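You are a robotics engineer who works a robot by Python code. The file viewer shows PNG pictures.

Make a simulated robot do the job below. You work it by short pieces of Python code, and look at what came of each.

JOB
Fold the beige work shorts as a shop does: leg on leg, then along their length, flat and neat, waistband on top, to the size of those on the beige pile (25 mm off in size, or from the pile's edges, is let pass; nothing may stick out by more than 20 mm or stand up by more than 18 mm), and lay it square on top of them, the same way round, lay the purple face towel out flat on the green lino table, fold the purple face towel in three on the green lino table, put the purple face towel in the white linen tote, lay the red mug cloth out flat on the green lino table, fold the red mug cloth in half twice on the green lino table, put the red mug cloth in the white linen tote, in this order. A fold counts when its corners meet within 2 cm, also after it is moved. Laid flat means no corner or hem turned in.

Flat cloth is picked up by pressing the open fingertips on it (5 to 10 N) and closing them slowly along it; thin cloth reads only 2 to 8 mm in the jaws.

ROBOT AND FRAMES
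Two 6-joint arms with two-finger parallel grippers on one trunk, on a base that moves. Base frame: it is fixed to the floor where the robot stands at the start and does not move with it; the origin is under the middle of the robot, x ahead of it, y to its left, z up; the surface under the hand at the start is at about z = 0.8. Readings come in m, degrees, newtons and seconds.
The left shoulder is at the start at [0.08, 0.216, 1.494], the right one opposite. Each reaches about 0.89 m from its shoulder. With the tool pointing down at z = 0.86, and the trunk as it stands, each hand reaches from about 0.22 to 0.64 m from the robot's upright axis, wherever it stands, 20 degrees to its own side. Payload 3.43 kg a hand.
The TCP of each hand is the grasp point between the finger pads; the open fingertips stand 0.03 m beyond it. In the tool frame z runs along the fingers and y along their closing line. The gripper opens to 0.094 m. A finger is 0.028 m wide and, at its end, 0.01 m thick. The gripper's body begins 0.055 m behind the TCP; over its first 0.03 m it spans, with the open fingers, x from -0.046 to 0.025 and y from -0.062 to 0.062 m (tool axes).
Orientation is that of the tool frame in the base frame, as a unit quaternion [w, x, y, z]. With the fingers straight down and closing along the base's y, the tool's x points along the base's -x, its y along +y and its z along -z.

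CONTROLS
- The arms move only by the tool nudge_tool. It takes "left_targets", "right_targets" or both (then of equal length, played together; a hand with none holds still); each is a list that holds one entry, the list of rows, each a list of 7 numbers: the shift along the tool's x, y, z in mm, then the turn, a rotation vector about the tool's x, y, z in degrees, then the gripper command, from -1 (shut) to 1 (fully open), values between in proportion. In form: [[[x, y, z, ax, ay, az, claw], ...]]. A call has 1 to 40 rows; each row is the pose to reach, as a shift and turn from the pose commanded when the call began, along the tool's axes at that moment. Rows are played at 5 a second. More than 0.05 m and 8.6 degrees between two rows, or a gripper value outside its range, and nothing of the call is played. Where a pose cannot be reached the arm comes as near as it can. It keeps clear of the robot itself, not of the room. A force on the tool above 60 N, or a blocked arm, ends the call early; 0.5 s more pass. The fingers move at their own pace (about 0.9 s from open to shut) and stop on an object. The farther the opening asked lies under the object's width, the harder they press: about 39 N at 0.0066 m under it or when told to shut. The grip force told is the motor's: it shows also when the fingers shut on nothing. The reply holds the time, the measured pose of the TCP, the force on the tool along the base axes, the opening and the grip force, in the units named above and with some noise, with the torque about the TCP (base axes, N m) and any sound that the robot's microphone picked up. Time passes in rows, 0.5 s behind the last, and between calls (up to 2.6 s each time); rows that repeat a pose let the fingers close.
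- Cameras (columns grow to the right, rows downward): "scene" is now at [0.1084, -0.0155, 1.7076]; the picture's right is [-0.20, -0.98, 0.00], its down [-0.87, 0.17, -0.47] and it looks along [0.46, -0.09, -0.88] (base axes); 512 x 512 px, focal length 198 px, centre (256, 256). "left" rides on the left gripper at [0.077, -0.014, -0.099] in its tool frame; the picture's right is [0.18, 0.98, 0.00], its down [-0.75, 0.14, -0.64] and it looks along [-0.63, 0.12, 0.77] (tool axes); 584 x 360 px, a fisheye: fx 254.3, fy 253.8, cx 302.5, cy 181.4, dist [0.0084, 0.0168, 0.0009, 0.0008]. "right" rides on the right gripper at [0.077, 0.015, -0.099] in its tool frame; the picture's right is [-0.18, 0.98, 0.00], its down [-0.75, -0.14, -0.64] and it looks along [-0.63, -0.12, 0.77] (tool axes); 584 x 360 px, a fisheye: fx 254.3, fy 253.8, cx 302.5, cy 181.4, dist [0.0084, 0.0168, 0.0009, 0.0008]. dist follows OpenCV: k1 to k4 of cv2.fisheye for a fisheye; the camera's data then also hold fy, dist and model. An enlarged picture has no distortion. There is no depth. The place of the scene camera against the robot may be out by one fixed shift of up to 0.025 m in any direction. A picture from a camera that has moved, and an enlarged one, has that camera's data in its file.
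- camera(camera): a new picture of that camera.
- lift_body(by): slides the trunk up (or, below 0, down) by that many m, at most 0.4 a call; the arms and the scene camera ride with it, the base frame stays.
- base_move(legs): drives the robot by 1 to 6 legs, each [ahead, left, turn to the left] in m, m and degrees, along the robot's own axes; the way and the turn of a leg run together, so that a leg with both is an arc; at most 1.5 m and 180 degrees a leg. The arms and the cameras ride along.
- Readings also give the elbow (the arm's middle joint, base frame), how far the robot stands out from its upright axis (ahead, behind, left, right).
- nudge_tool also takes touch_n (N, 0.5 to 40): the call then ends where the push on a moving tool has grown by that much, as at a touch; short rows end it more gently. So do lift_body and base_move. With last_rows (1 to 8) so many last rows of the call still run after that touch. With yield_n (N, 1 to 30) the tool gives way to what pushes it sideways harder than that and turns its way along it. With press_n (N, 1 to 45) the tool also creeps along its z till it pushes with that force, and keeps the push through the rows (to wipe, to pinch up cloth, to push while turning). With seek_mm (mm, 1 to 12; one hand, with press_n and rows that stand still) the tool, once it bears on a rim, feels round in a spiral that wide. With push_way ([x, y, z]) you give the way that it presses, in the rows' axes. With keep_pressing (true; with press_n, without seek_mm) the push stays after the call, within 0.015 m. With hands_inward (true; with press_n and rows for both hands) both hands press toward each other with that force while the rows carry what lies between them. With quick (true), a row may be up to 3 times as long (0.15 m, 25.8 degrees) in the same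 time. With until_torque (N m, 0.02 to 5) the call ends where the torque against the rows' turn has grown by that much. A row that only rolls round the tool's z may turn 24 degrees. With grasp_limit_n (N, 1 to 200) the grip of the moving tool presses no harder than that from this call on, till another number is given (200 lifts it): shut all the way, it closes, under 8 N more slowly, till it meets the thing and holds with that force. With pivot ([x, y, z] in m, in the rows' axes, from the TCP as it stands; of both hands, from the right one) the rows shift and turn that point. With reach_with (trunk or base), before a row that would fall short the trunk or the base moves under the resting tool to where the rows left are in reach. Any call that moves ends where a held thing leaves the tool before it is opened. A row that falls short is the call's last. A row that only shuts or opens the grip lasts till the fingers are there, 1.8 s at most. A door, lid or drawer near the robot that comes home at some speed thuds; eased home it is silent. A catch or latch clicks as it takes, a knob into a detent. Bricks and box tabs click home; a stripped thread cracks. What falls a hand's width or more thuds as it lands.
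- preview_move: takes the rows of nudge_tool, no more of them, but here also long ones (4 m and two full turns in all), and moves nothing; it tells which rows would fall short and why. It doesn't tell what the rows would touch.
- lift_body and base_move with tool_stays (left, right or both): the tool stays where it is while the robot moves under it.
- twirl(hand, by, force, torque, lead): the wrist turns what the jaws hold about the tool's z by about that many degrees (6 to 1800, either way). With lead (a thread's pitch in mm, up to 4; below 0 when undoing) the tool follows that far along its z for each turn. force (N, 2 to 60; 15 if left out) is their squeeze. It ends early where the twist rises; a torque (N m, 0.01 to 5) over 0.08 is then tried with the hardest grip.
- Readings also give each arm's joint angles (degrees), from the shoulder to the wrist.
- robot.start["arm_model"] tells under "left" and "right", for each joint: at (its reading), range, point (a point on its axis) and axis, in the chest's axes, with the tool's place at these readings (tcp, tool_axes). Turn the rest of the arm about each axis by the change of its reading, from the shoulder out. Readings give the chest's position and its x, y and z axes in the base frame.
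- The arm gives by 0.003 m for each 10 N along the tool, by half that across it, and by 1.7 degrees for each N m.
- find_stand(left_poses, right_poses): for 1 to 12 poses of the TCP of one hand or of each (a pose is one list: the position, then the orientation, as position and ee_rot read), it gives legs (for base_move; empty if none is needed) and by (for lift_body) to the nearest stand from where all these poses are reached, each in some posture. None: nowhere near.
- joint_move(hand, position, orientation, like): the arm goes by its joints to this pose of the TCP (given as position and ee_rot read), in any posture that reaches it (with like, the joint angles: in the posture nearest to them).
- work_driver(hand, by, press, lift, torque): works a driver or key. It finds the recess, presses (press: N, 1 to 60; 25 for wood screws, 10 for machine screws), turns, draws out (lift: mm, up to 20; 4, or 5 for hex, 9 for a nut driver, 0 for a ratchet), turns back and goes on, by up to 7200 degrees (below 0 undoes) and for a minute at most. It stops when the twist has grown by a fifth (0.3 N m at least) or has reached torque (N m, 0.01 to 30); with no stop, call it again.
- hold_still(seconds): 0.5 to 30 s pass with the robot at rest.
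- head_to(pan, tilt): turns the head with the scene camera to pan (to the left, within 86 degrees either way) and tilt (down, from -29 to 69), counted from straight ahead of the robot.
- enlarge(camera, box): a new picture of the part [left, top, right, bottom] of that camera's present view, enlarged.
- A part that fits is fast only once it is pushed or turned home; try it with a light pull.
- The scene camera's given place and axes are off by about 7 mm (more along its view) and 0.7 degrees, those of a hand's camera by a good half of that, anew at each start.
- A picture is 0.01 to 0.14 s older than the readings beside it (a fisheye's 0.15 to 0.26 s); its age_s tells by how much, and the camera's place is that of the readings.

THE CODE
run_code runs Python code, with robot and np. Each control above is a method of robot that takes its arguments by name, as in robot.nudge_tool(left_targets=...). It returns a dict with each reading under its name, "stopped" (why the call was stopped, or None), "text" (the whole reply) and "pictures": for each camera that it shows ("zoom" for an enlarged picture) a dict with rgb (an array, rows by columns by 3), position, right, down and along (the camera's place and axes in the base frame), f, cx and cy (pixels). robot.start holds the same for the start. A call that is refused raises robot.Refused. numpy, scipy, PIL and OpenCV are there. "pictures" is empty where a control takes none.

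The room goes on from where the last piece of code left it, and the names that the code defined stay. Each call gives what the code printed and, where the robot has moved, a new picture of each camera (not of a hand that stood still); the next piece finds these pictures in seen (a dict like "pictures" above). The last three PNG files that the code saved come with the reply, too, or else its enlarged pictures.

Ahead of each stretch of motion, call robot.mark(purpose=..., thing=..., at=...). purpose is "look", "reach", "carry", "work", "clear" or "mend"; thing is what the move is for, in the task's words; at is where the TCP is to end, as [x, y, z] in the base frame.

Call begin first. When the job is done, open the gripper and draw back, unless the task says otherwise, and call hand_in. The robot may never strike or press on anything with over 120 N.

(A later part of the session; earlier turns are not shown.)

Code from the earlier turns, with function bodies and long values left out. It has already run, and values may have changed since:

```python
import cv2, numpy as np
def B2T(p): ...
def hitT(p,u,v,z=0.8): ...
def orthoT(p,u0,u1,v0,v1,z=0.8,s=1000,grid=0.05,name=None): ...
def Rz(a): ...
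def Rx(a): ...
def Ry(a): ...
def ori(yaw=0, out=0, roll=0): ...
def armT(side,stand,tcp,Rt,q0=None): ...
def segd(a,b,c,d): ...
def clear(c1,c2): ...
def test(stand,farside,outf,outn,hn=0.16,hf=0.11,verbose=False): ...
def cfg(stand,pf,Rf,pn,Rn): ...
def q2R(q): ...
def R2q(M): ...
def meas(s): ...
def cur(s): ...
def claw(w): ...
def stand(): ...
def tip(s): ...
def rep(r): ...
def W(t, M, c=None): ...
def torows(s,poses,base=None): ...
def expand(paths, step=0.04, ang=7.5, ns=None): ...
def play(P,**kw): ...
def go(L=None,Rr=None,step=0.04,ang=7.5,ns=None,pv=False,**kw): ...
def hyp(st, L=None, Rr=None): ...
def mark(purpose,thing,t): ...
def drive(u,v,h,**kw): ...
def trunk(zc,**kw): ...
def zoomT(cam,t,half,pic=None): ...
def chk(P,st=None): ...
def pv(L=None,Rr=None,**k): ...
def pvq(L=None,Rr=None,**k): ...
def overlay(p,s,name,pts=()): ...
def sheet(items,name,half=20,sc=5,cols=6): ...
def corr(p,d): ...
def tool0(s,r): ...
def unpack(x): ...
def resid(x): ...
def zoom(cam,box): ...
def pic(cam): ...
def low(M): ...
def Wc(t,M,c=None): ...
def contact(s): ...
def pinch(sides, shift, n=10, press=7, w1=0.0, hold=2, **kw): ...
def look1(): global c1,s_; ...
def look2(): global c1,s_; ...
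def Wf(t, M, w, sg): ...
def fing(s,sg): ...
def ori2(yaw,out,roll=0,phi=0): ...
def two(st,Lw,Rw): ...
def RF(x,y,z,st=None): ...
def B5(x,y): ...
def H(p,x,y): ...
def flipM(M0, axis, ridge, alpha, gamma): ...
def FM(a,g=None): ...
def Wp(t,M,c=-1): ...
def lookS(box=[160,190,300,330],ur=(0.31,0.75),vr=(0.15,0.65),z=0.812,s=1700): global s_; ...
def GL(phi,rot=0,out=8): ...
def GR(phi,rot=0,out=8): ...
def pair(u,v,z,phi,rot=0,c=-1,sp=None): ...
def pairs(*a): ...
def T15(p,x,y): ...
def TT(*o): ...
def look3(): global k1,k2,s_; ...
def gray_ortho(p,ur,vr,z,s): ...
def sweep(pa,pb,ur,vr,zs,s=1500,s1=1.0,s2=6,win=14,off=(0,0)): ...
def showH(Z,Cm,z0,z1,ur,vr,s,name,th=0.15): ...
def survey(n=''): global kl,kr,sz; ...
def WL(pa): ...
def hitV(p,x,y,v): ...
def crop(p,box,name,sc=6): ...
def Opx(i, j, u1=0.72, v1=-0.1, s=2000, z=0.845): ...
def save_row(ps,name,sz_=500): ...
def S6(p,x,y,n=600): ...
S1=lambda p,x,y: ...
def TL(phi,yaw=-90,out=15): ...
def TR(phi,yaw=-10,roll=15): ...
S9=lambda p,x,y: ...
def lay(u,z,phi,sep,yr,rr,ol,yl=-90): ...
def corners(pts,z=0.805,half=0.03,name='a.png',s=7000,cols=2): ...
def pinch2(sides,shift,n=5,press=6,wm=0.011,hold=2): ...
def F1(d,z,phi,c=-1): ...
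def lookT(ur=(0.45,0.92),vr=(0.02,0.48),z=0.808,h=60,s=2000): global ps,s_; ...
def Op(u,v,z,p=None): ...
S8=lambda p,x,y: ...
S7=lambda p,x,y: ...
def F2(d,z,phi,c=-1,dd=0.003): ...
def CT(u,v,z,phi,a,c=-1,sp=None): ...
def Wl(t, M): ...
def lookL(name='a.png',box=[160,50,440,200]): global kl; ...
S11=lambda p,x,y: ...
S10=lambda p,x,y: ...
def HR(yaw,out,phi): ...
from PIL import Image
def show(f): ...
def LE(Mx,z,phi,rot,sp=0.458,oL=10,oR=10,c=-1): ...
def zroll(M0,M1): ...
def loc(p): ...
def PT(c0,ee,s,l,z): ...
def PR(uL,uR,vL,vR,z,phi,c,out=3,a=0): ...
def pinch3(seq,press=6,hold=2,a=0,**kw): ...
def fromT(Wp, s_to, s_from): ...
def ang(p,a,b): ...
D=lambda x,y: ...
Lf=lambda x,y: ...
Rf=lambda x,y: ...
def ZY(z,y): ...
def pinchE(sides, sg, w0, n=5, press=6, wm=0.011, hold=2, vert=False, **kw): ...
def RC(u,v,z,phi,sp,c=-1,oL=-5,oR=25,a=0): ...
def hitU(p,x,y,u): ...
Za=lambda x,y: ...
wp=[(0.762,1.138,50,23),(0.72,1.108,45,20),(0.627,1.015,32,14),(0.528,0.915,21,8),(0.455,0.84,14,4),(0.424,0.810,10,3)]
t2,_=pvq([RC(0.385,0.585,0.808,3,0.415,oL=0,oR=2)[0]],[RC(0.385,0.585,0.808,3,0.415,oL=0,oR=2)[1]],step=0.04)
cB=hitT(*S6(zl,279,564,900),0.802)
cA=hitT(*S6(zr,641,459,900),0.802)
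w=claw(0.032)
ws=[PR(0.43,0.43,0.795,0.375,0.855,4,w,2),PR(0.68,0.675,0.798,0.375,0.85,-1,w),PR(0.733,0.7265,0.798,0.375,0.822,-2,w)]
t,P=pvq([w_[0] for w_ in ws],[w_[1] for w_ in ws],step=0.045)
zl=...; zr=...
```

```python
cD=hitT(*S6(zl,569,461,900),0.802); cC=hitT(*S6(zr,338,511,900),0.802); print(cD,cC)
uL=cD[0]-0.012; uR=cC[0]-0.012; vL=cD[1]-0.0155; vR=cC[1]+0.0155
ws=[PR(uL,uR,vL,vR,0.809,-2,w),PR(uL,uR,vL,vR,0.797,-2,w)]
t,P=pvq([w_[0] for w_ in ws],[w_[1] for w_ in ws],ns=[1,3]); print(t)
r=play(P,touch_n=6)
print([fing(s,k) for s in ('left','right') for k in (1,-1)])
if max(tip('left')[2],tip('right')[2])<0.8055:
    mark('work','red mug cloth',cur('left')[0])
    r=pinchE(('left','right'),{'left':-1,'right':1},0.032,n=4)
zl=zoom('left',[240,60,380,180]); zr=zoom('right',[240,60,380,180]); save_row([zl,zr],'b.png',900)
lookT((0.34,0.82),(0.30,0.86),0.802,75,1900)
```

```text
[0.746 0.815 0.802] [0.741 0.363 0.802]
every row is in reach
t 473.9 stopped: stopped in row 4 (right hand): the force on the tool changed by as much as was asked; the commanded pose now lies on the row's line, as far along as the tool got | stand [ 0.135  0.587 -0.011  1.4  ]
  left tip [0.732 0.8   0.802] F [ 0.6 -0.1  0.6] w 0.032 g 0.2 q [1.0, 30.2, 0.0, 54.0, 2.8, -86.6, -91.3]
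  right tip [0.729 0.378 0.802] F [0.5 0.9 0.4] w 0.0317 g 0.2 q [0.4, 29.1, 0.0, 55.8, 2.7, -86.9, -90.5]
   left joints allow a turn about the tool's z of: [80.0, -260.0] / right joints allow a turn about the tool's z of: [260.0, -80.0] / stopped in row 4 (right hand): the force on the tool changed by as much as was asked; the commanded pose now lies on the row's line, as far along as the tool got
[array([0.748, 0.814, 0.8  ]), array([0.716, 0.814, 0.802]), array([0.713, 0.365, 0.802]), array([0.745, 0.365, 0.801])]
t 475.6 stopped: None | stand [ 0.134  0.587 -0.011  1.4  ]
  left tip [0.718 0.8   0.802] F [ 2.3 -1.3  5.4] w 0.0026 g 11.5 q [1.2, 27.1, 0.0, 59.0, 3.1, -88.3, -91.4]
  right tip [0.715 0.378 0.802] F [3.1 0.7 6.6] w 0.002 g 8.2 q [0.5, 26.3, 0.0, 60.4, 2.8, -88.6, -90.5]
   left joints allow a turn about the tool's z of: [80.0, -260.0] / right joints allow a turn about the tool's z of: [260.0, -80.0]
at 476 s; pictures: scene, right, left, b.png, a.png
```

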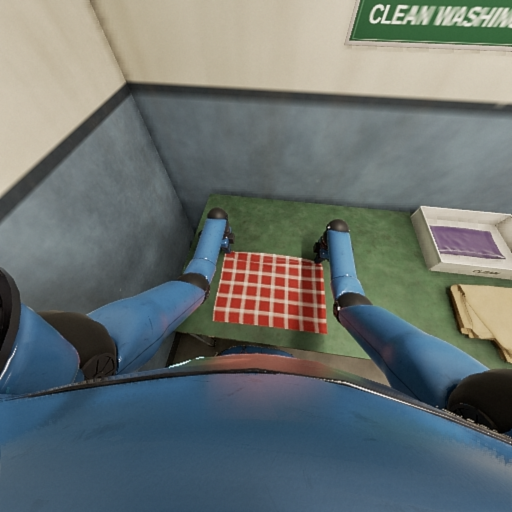

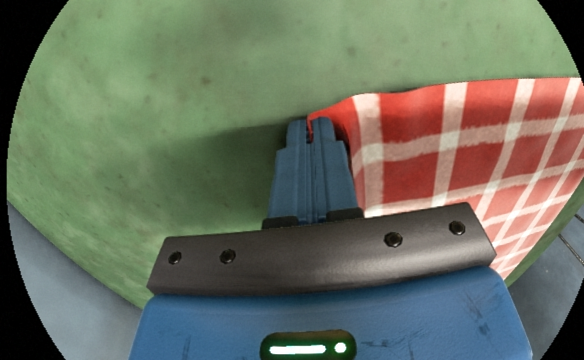

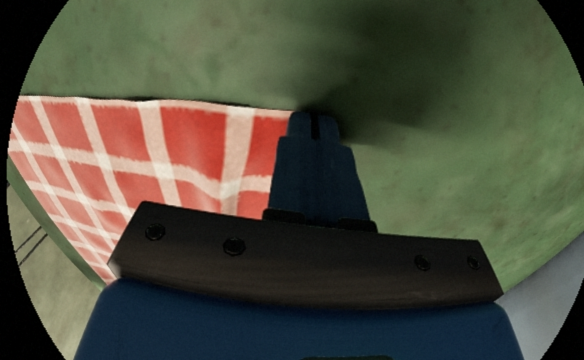

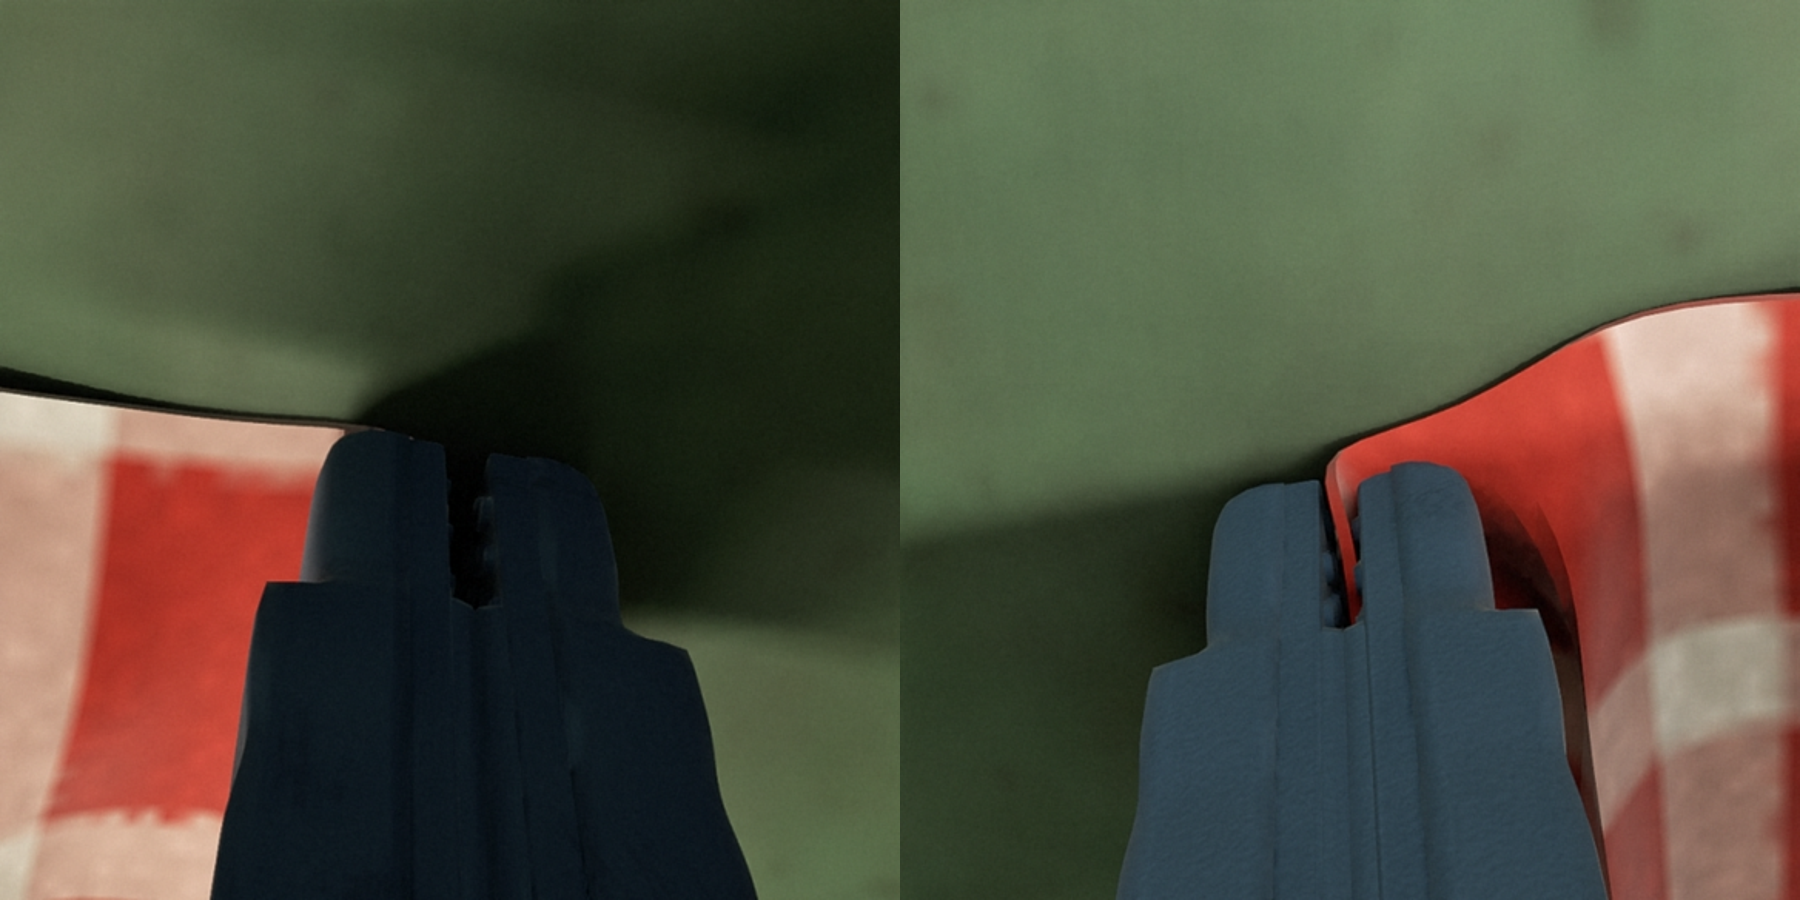

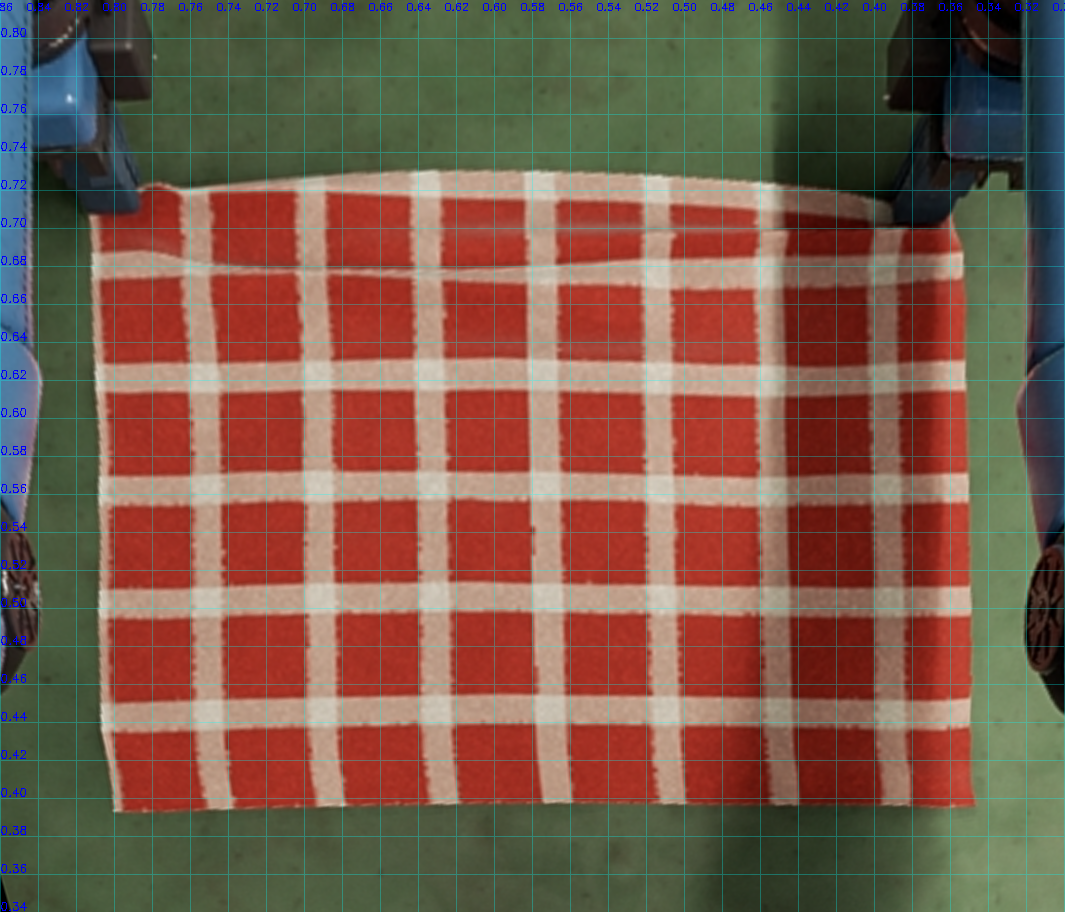

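```python
za=zoom('scene',[214,236,254,270]); zb=zoom('scene',[295,243,335,277]); save_row([za,zb],'a.png',900)
zl=zoom('left',[285,100,345,150]); im=np.clip((zl['rgb']/255.)**0.45*255,0,255).astype(np.uint8); Image.fromarray(im).resize((800,800)).save('b.png')
```

```text
at 476 s; pictures: a.png, b.png
```

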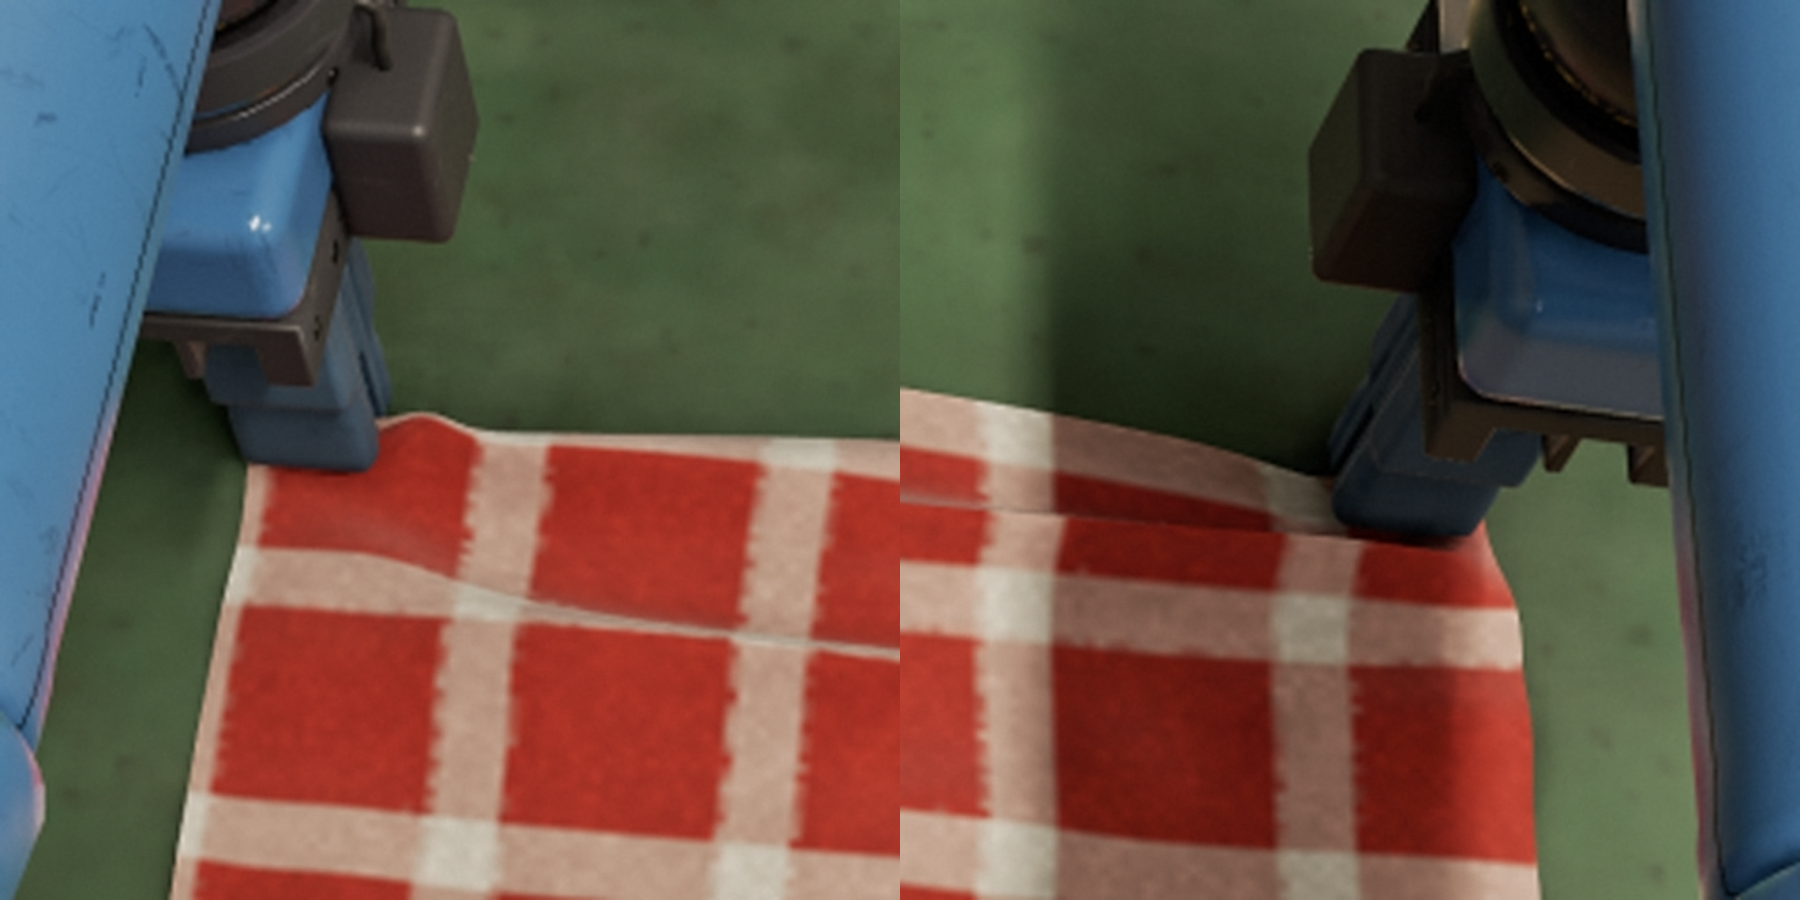

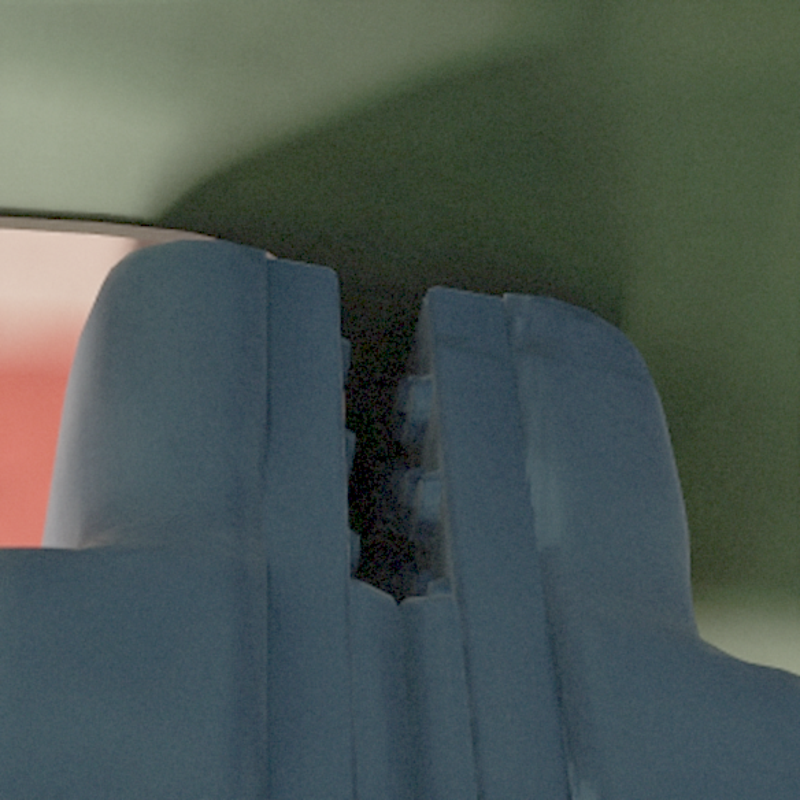

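```python
ws=[PR(0.695,0.692,0.7995,0.376,0.828,0,-1),PR(0.635,0.633,0.797,0.373,0.885,4,-1),PR(0.572,0.571,0.7935,0.3695,0.927,8,-1),PR(0.505,0.504,0.790,0.366,0.888,11,-1),PR(0.447,0.446,0.787,0.363,0.834,13,-1),PR(0.428,0.427,0.786,0.3625,0.812,14,-1)]
t,P=pvq([w_[0] for w_ in ws],[w_[1] for w_ in ws],step=0.03); print(t,len(P['left']))
if t.startswith('every'):
    mark('work','red mug cloth',ws[-1][0][0])
    r=play(P)
    zl=zoom('left',[220,40,420,190]); zr=zoom('right',[190,40,390,190]); save_row([zl,zr],'b.png',1000)
    lookT((0.34,0.64),(0.30,0.86),0.803,70,2200)
```

```text
every row is in reach 15
t 479.0 stopped: None | stand [ 0.134  0.587 -0.011  1.4  ]
  left tip [0.425 0.785 0.81 ] F [ 0.8 -1.2 -0.9] w 0.0026 g 11.5 q [-2.0, -32.5, 0.0, 122.4, 2.4, -75.8, -88.4]
  right tip [0.425 0.362 0.81 ] F [1.8 1.  0.2] w 0.002 g 8.5 q [7.4, -32.2, 0.0, 122.3, 4.7, -76.7, -98.3]
   left joints allow a turn about the tool's z of: [80.0, -260.0] / right joints allow a turn about the tool's z of: [270.0, -70.0]
at 479 s; pictures: scene, right, left, b.png, a.png
```

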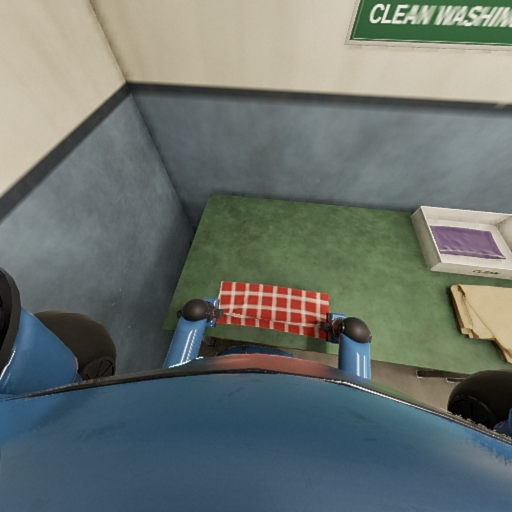

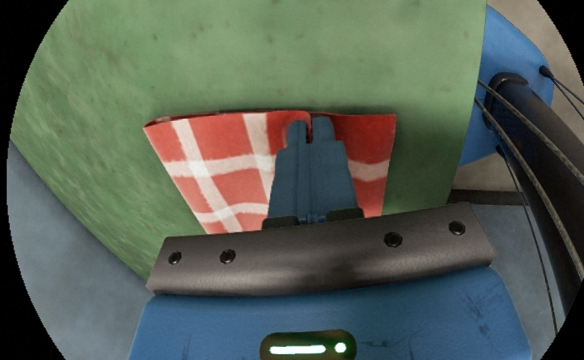

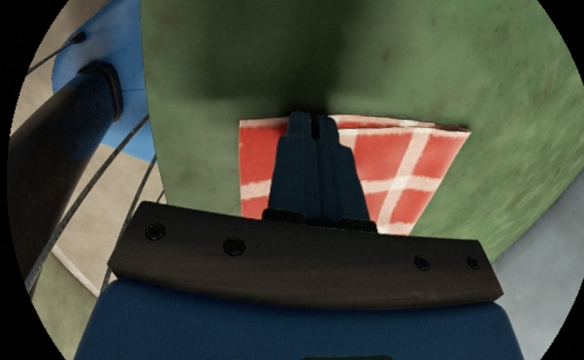

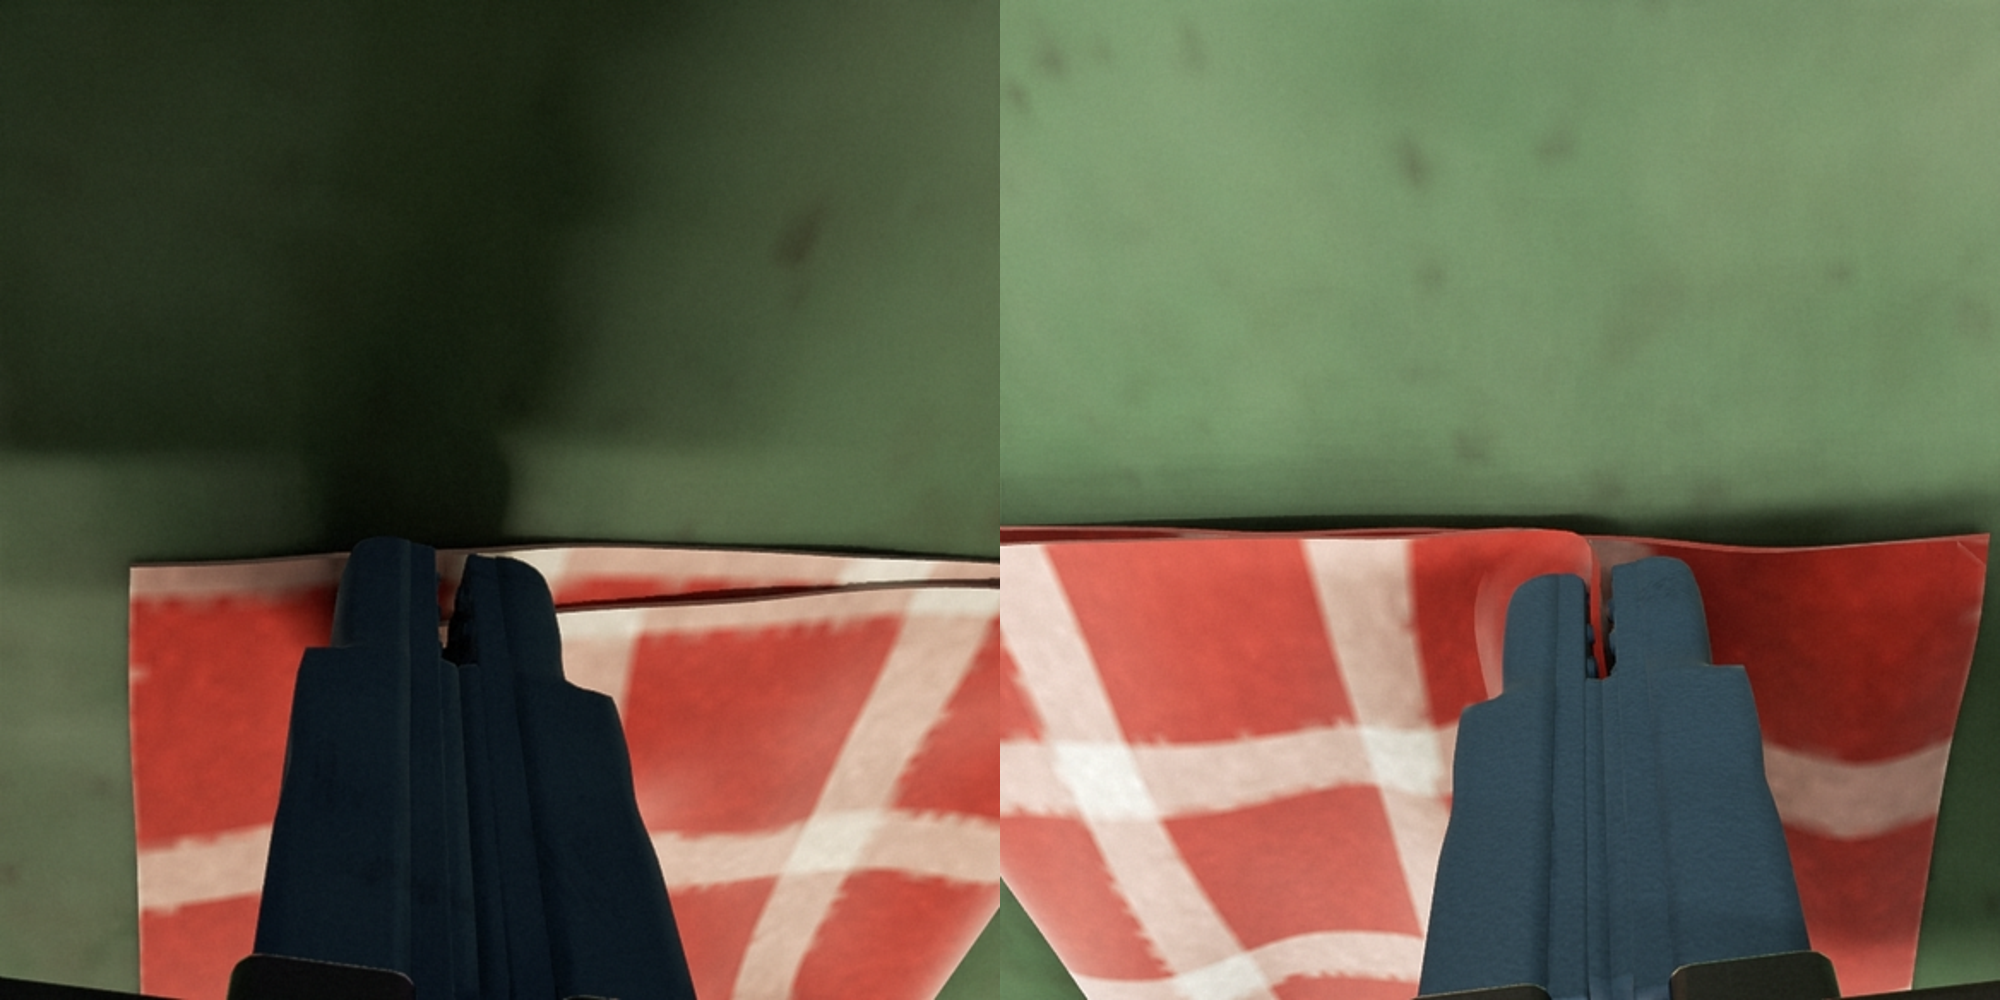

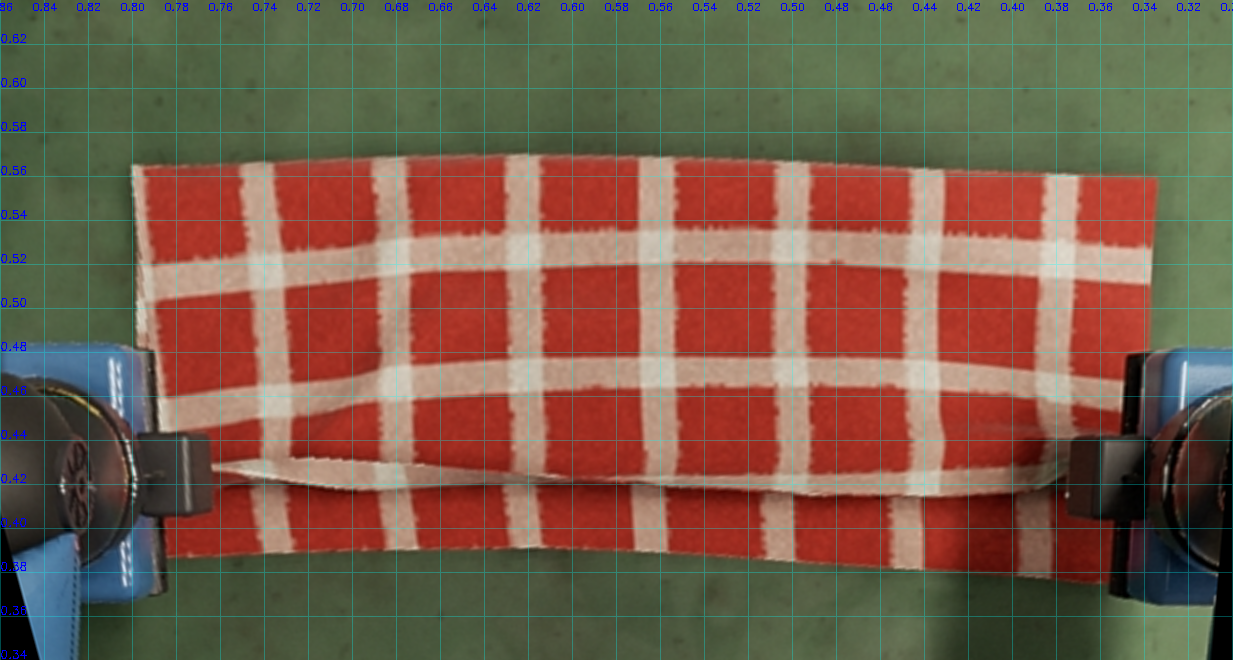

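```python
print('B',hitT(*S6(zl,131,567,1000),0.802),'A',hitT(*S6(zr,988,535,1000),0.802))
print('L top edge',hitT(*S6(zl,560,608,1000),0.805),hitT(*S6(zl,900,586,1000),0.804),'stripe5',hitT(*S6(zl,642,604,1000),0.804))
print('R top edge',hitT(*S6(zr,560,533,1000),0.805),'stripe5',hitT(*S6(zr,410,541,1000),0.805),hitT(*S6(zr,305,541,1000),0.805))
```

```text
B [0.389 0.792 0.802] A [0.378 0.351 0.802]
L top edge [0.446 0.791 0.805] [0.499 0.796 0.804] stripe5 [0.458 0.791 0.804]
R top edge [0.432 0.346 0.805] stripe5 [0.454 0.346 0.805] [0.47  0.345 0.805]
at 479 s; pictures: none, as the robot has not moved
```

```python
ws=[PR(0.436,0.431,0.786,0.363,0.828,13,-1),PR(0.466,0.452,0.787,0.364,0.87,12,-1),PR(0.503,0.477,0.787,0.365,0.914,10,-1)]
t,P=pvq([w_[0] for w_ in ws],[w_[1] for w_ in ws],step=0.03); print(t,len(P['left']))
if t.startswith('every'):
    mark('mend','red mug cloth',ws[-1][0][0])
    r=play(P)
    zl=zoom('left',[200,10,420,170]); zr=zoom('right',[190,10,410,170]); save_row([zl,zr],'b.png',1000)
    lookT((0.34,0.64),(0.30,0.86),0.802,70,2200)
```

```text
every row is in reach 5
t 481.4 stopped: None | stand [ 0.135  0.587 -0.011  1.4  ]
  left tip [0.503 0.786 0.911] F [-0.3 -1.9 -1.8] w 0.0026 g 11.1 q [-0.9, -14.7, 0.0, 129.9, 2.9, -105.0, -88.0]
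  right tip [0.477 0.365 0.912] F [0.9 1.3 1.4] w 0.002 g 8.4 q [4.6, -18.7, 0.0, 133.2, 3.9, -105.0, -93.5]
   left joints allow a turn about the tool's z of: [80.0, -260.0] / right joints allow a turn about the tool's z of: [260.0, -70.0]
at 482 s; pictures: scene, right, left, b.png, a.png
```

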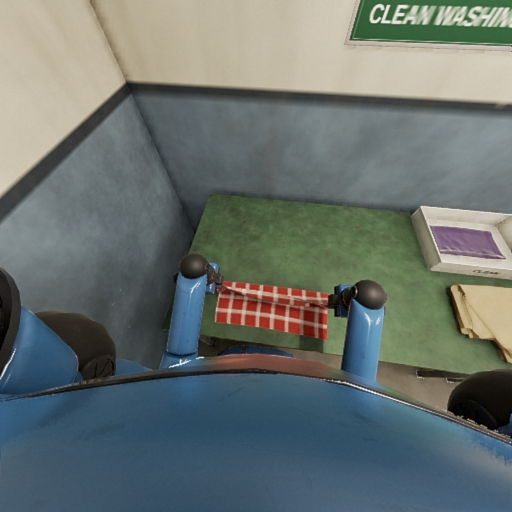

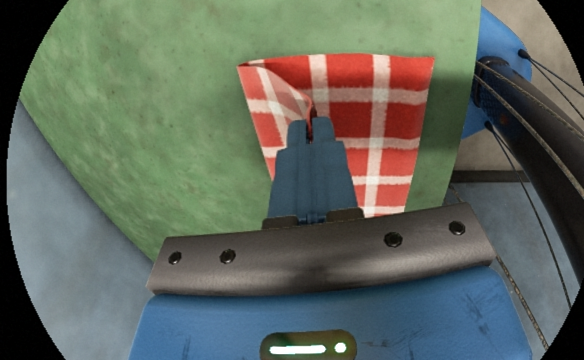

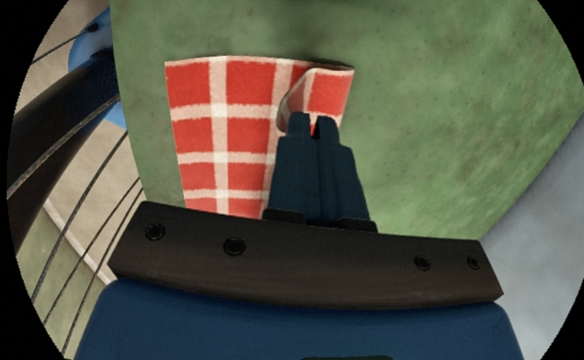

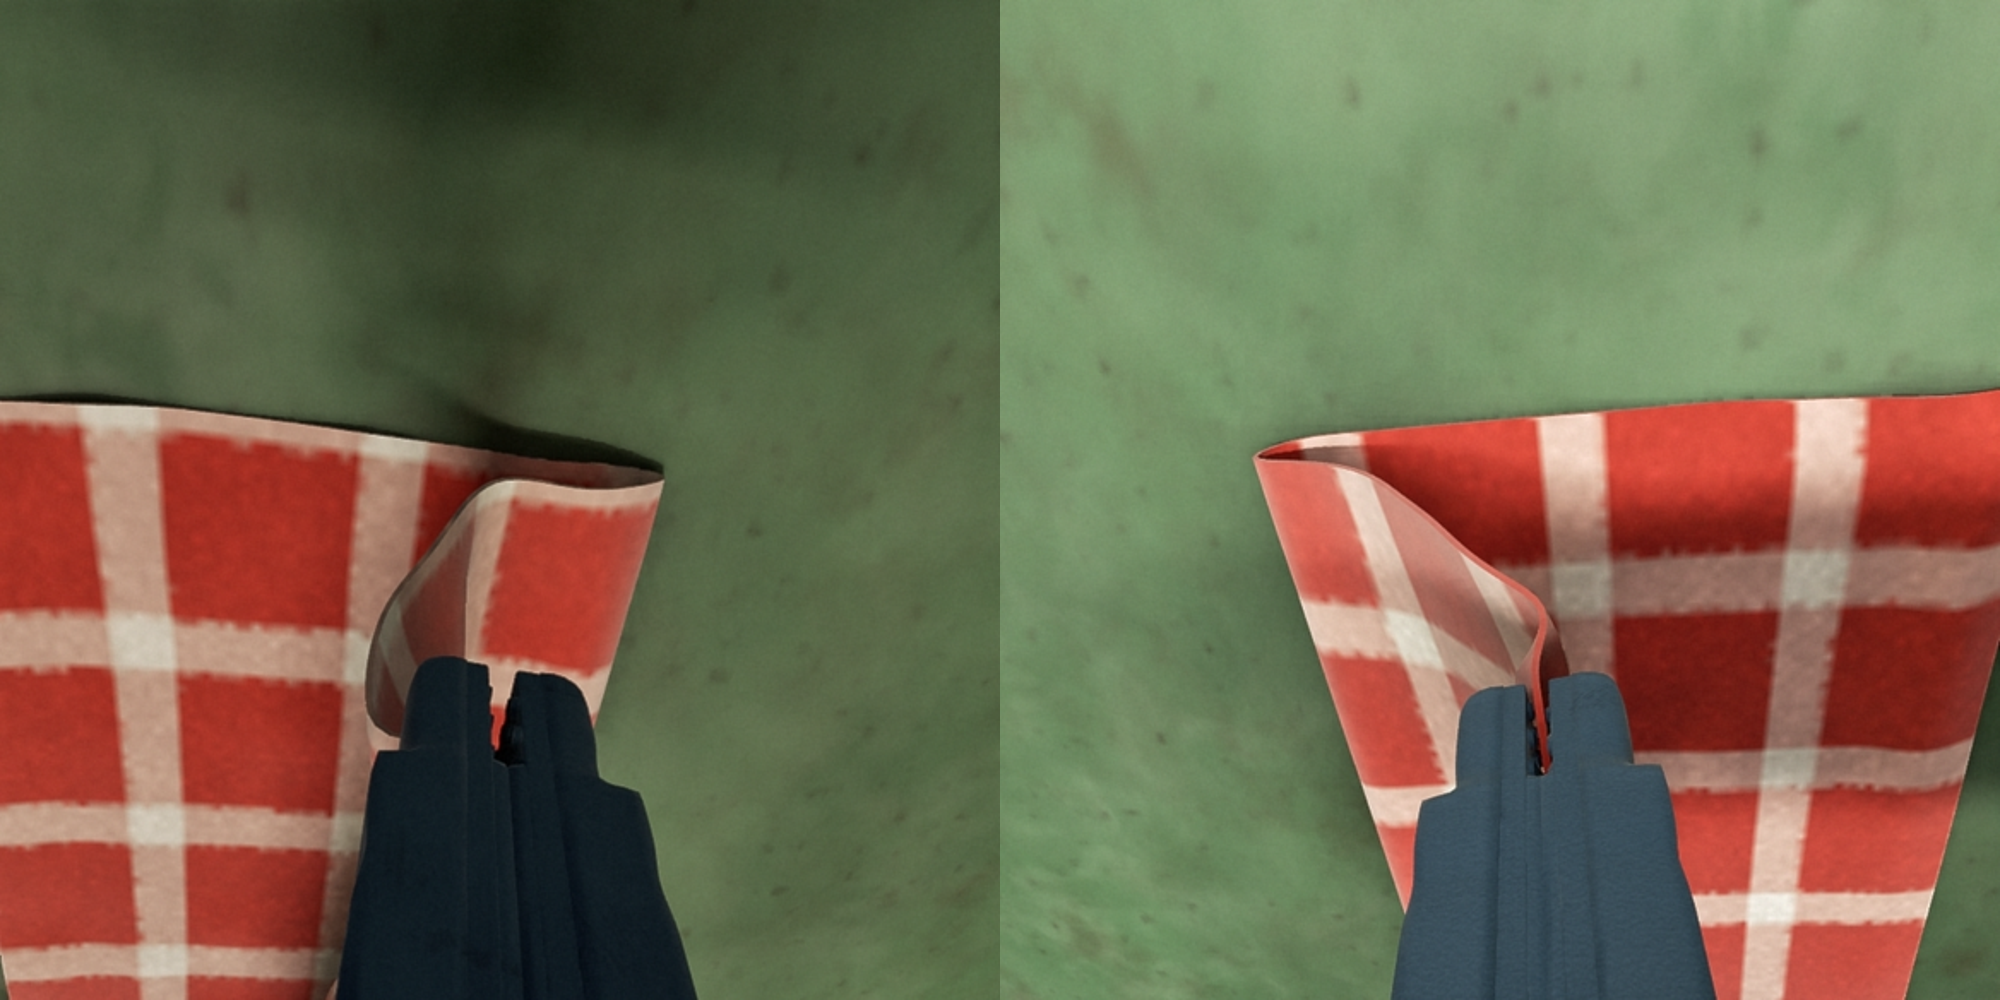

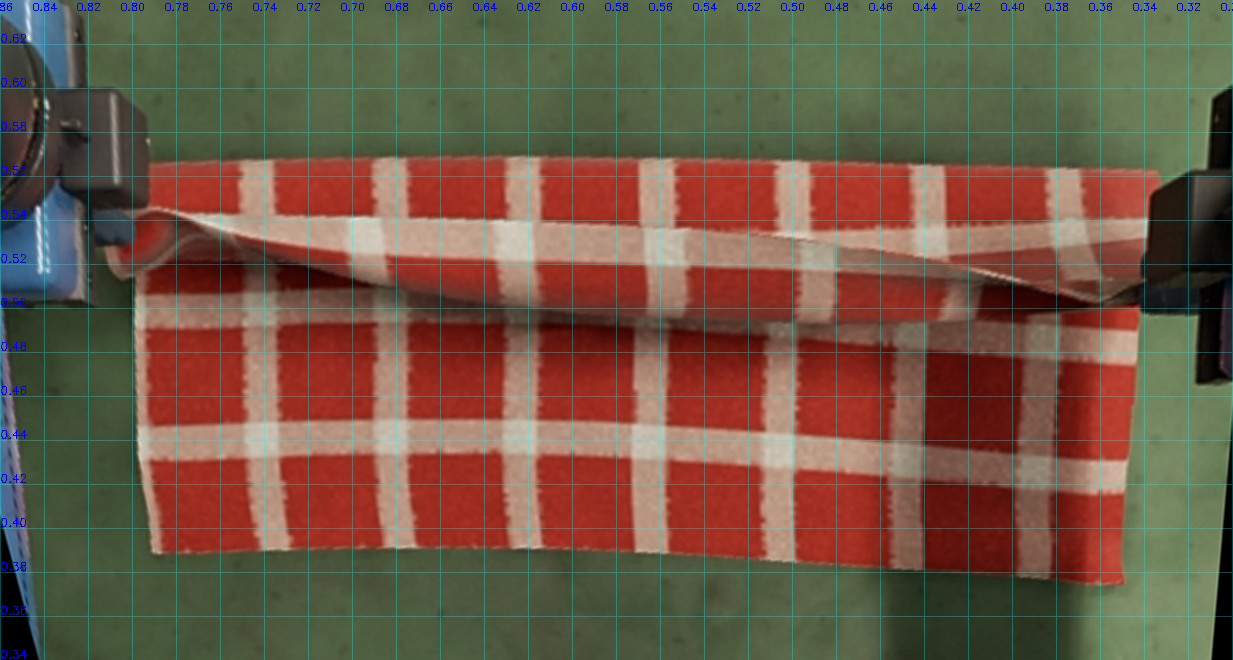

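```python
ws=[PR(0.508,0.492,0.787,0.365,(0.925,0.943),9,-1),PR(0.497,0.478,0.787,0.365,(0.913,0.923),10,-1),PR(0.467,0.443,0.787,0.365,(0.873,0.876),12,-1),PR(0.440,0.416,0.787,0.3645,0.831,13,-1),PR(0.431,0.408,0.787,0.3645,0.812,14,-1)]
t,P=pvq([w_[0] for w_ in ws],[w_[1] for w_ in ws],step=0.022); print(t,len(P['left']))
if t.startswith('every'):
    mark('mend','red mug cloth',ws[-1][0][0])
    r=play(P)
    zl=zoom('left',[220,40,420,190]); zr=zoom('right',[190,40,390,190]); save_row([zl,zr],'b.png',1000)
    lookT((0.34,0.64),(0.30,0.86),0.803,70,2200)
```

```text
every row is in reach 11
t 484.3 stopped: None | stand [ 0.134  0.587 -0.011  1.4  ]
  left tip [0.43  0.786 0.809] F [ 1.  -1.2  1.1] w 0.0026 g 11.6 q [-1.1, -31.5, 0.0, 121.9, 2.9, -76.4, -89.5]
  right tip [0.407 0.365 0.809] F [1.  0.2 0.9] w 0.002 g 9.0 q [7.9, -35.2, 0.0, 123.7, 5.1, -75.2, -99.0]
   left joints allow a turn about the tool's z of: [80.0, -260.0] / right joints allow a turn about the tool's z of: [270.0, -70.0]
at 484 s; pictures: scene, right, left, b.png, a.png
```

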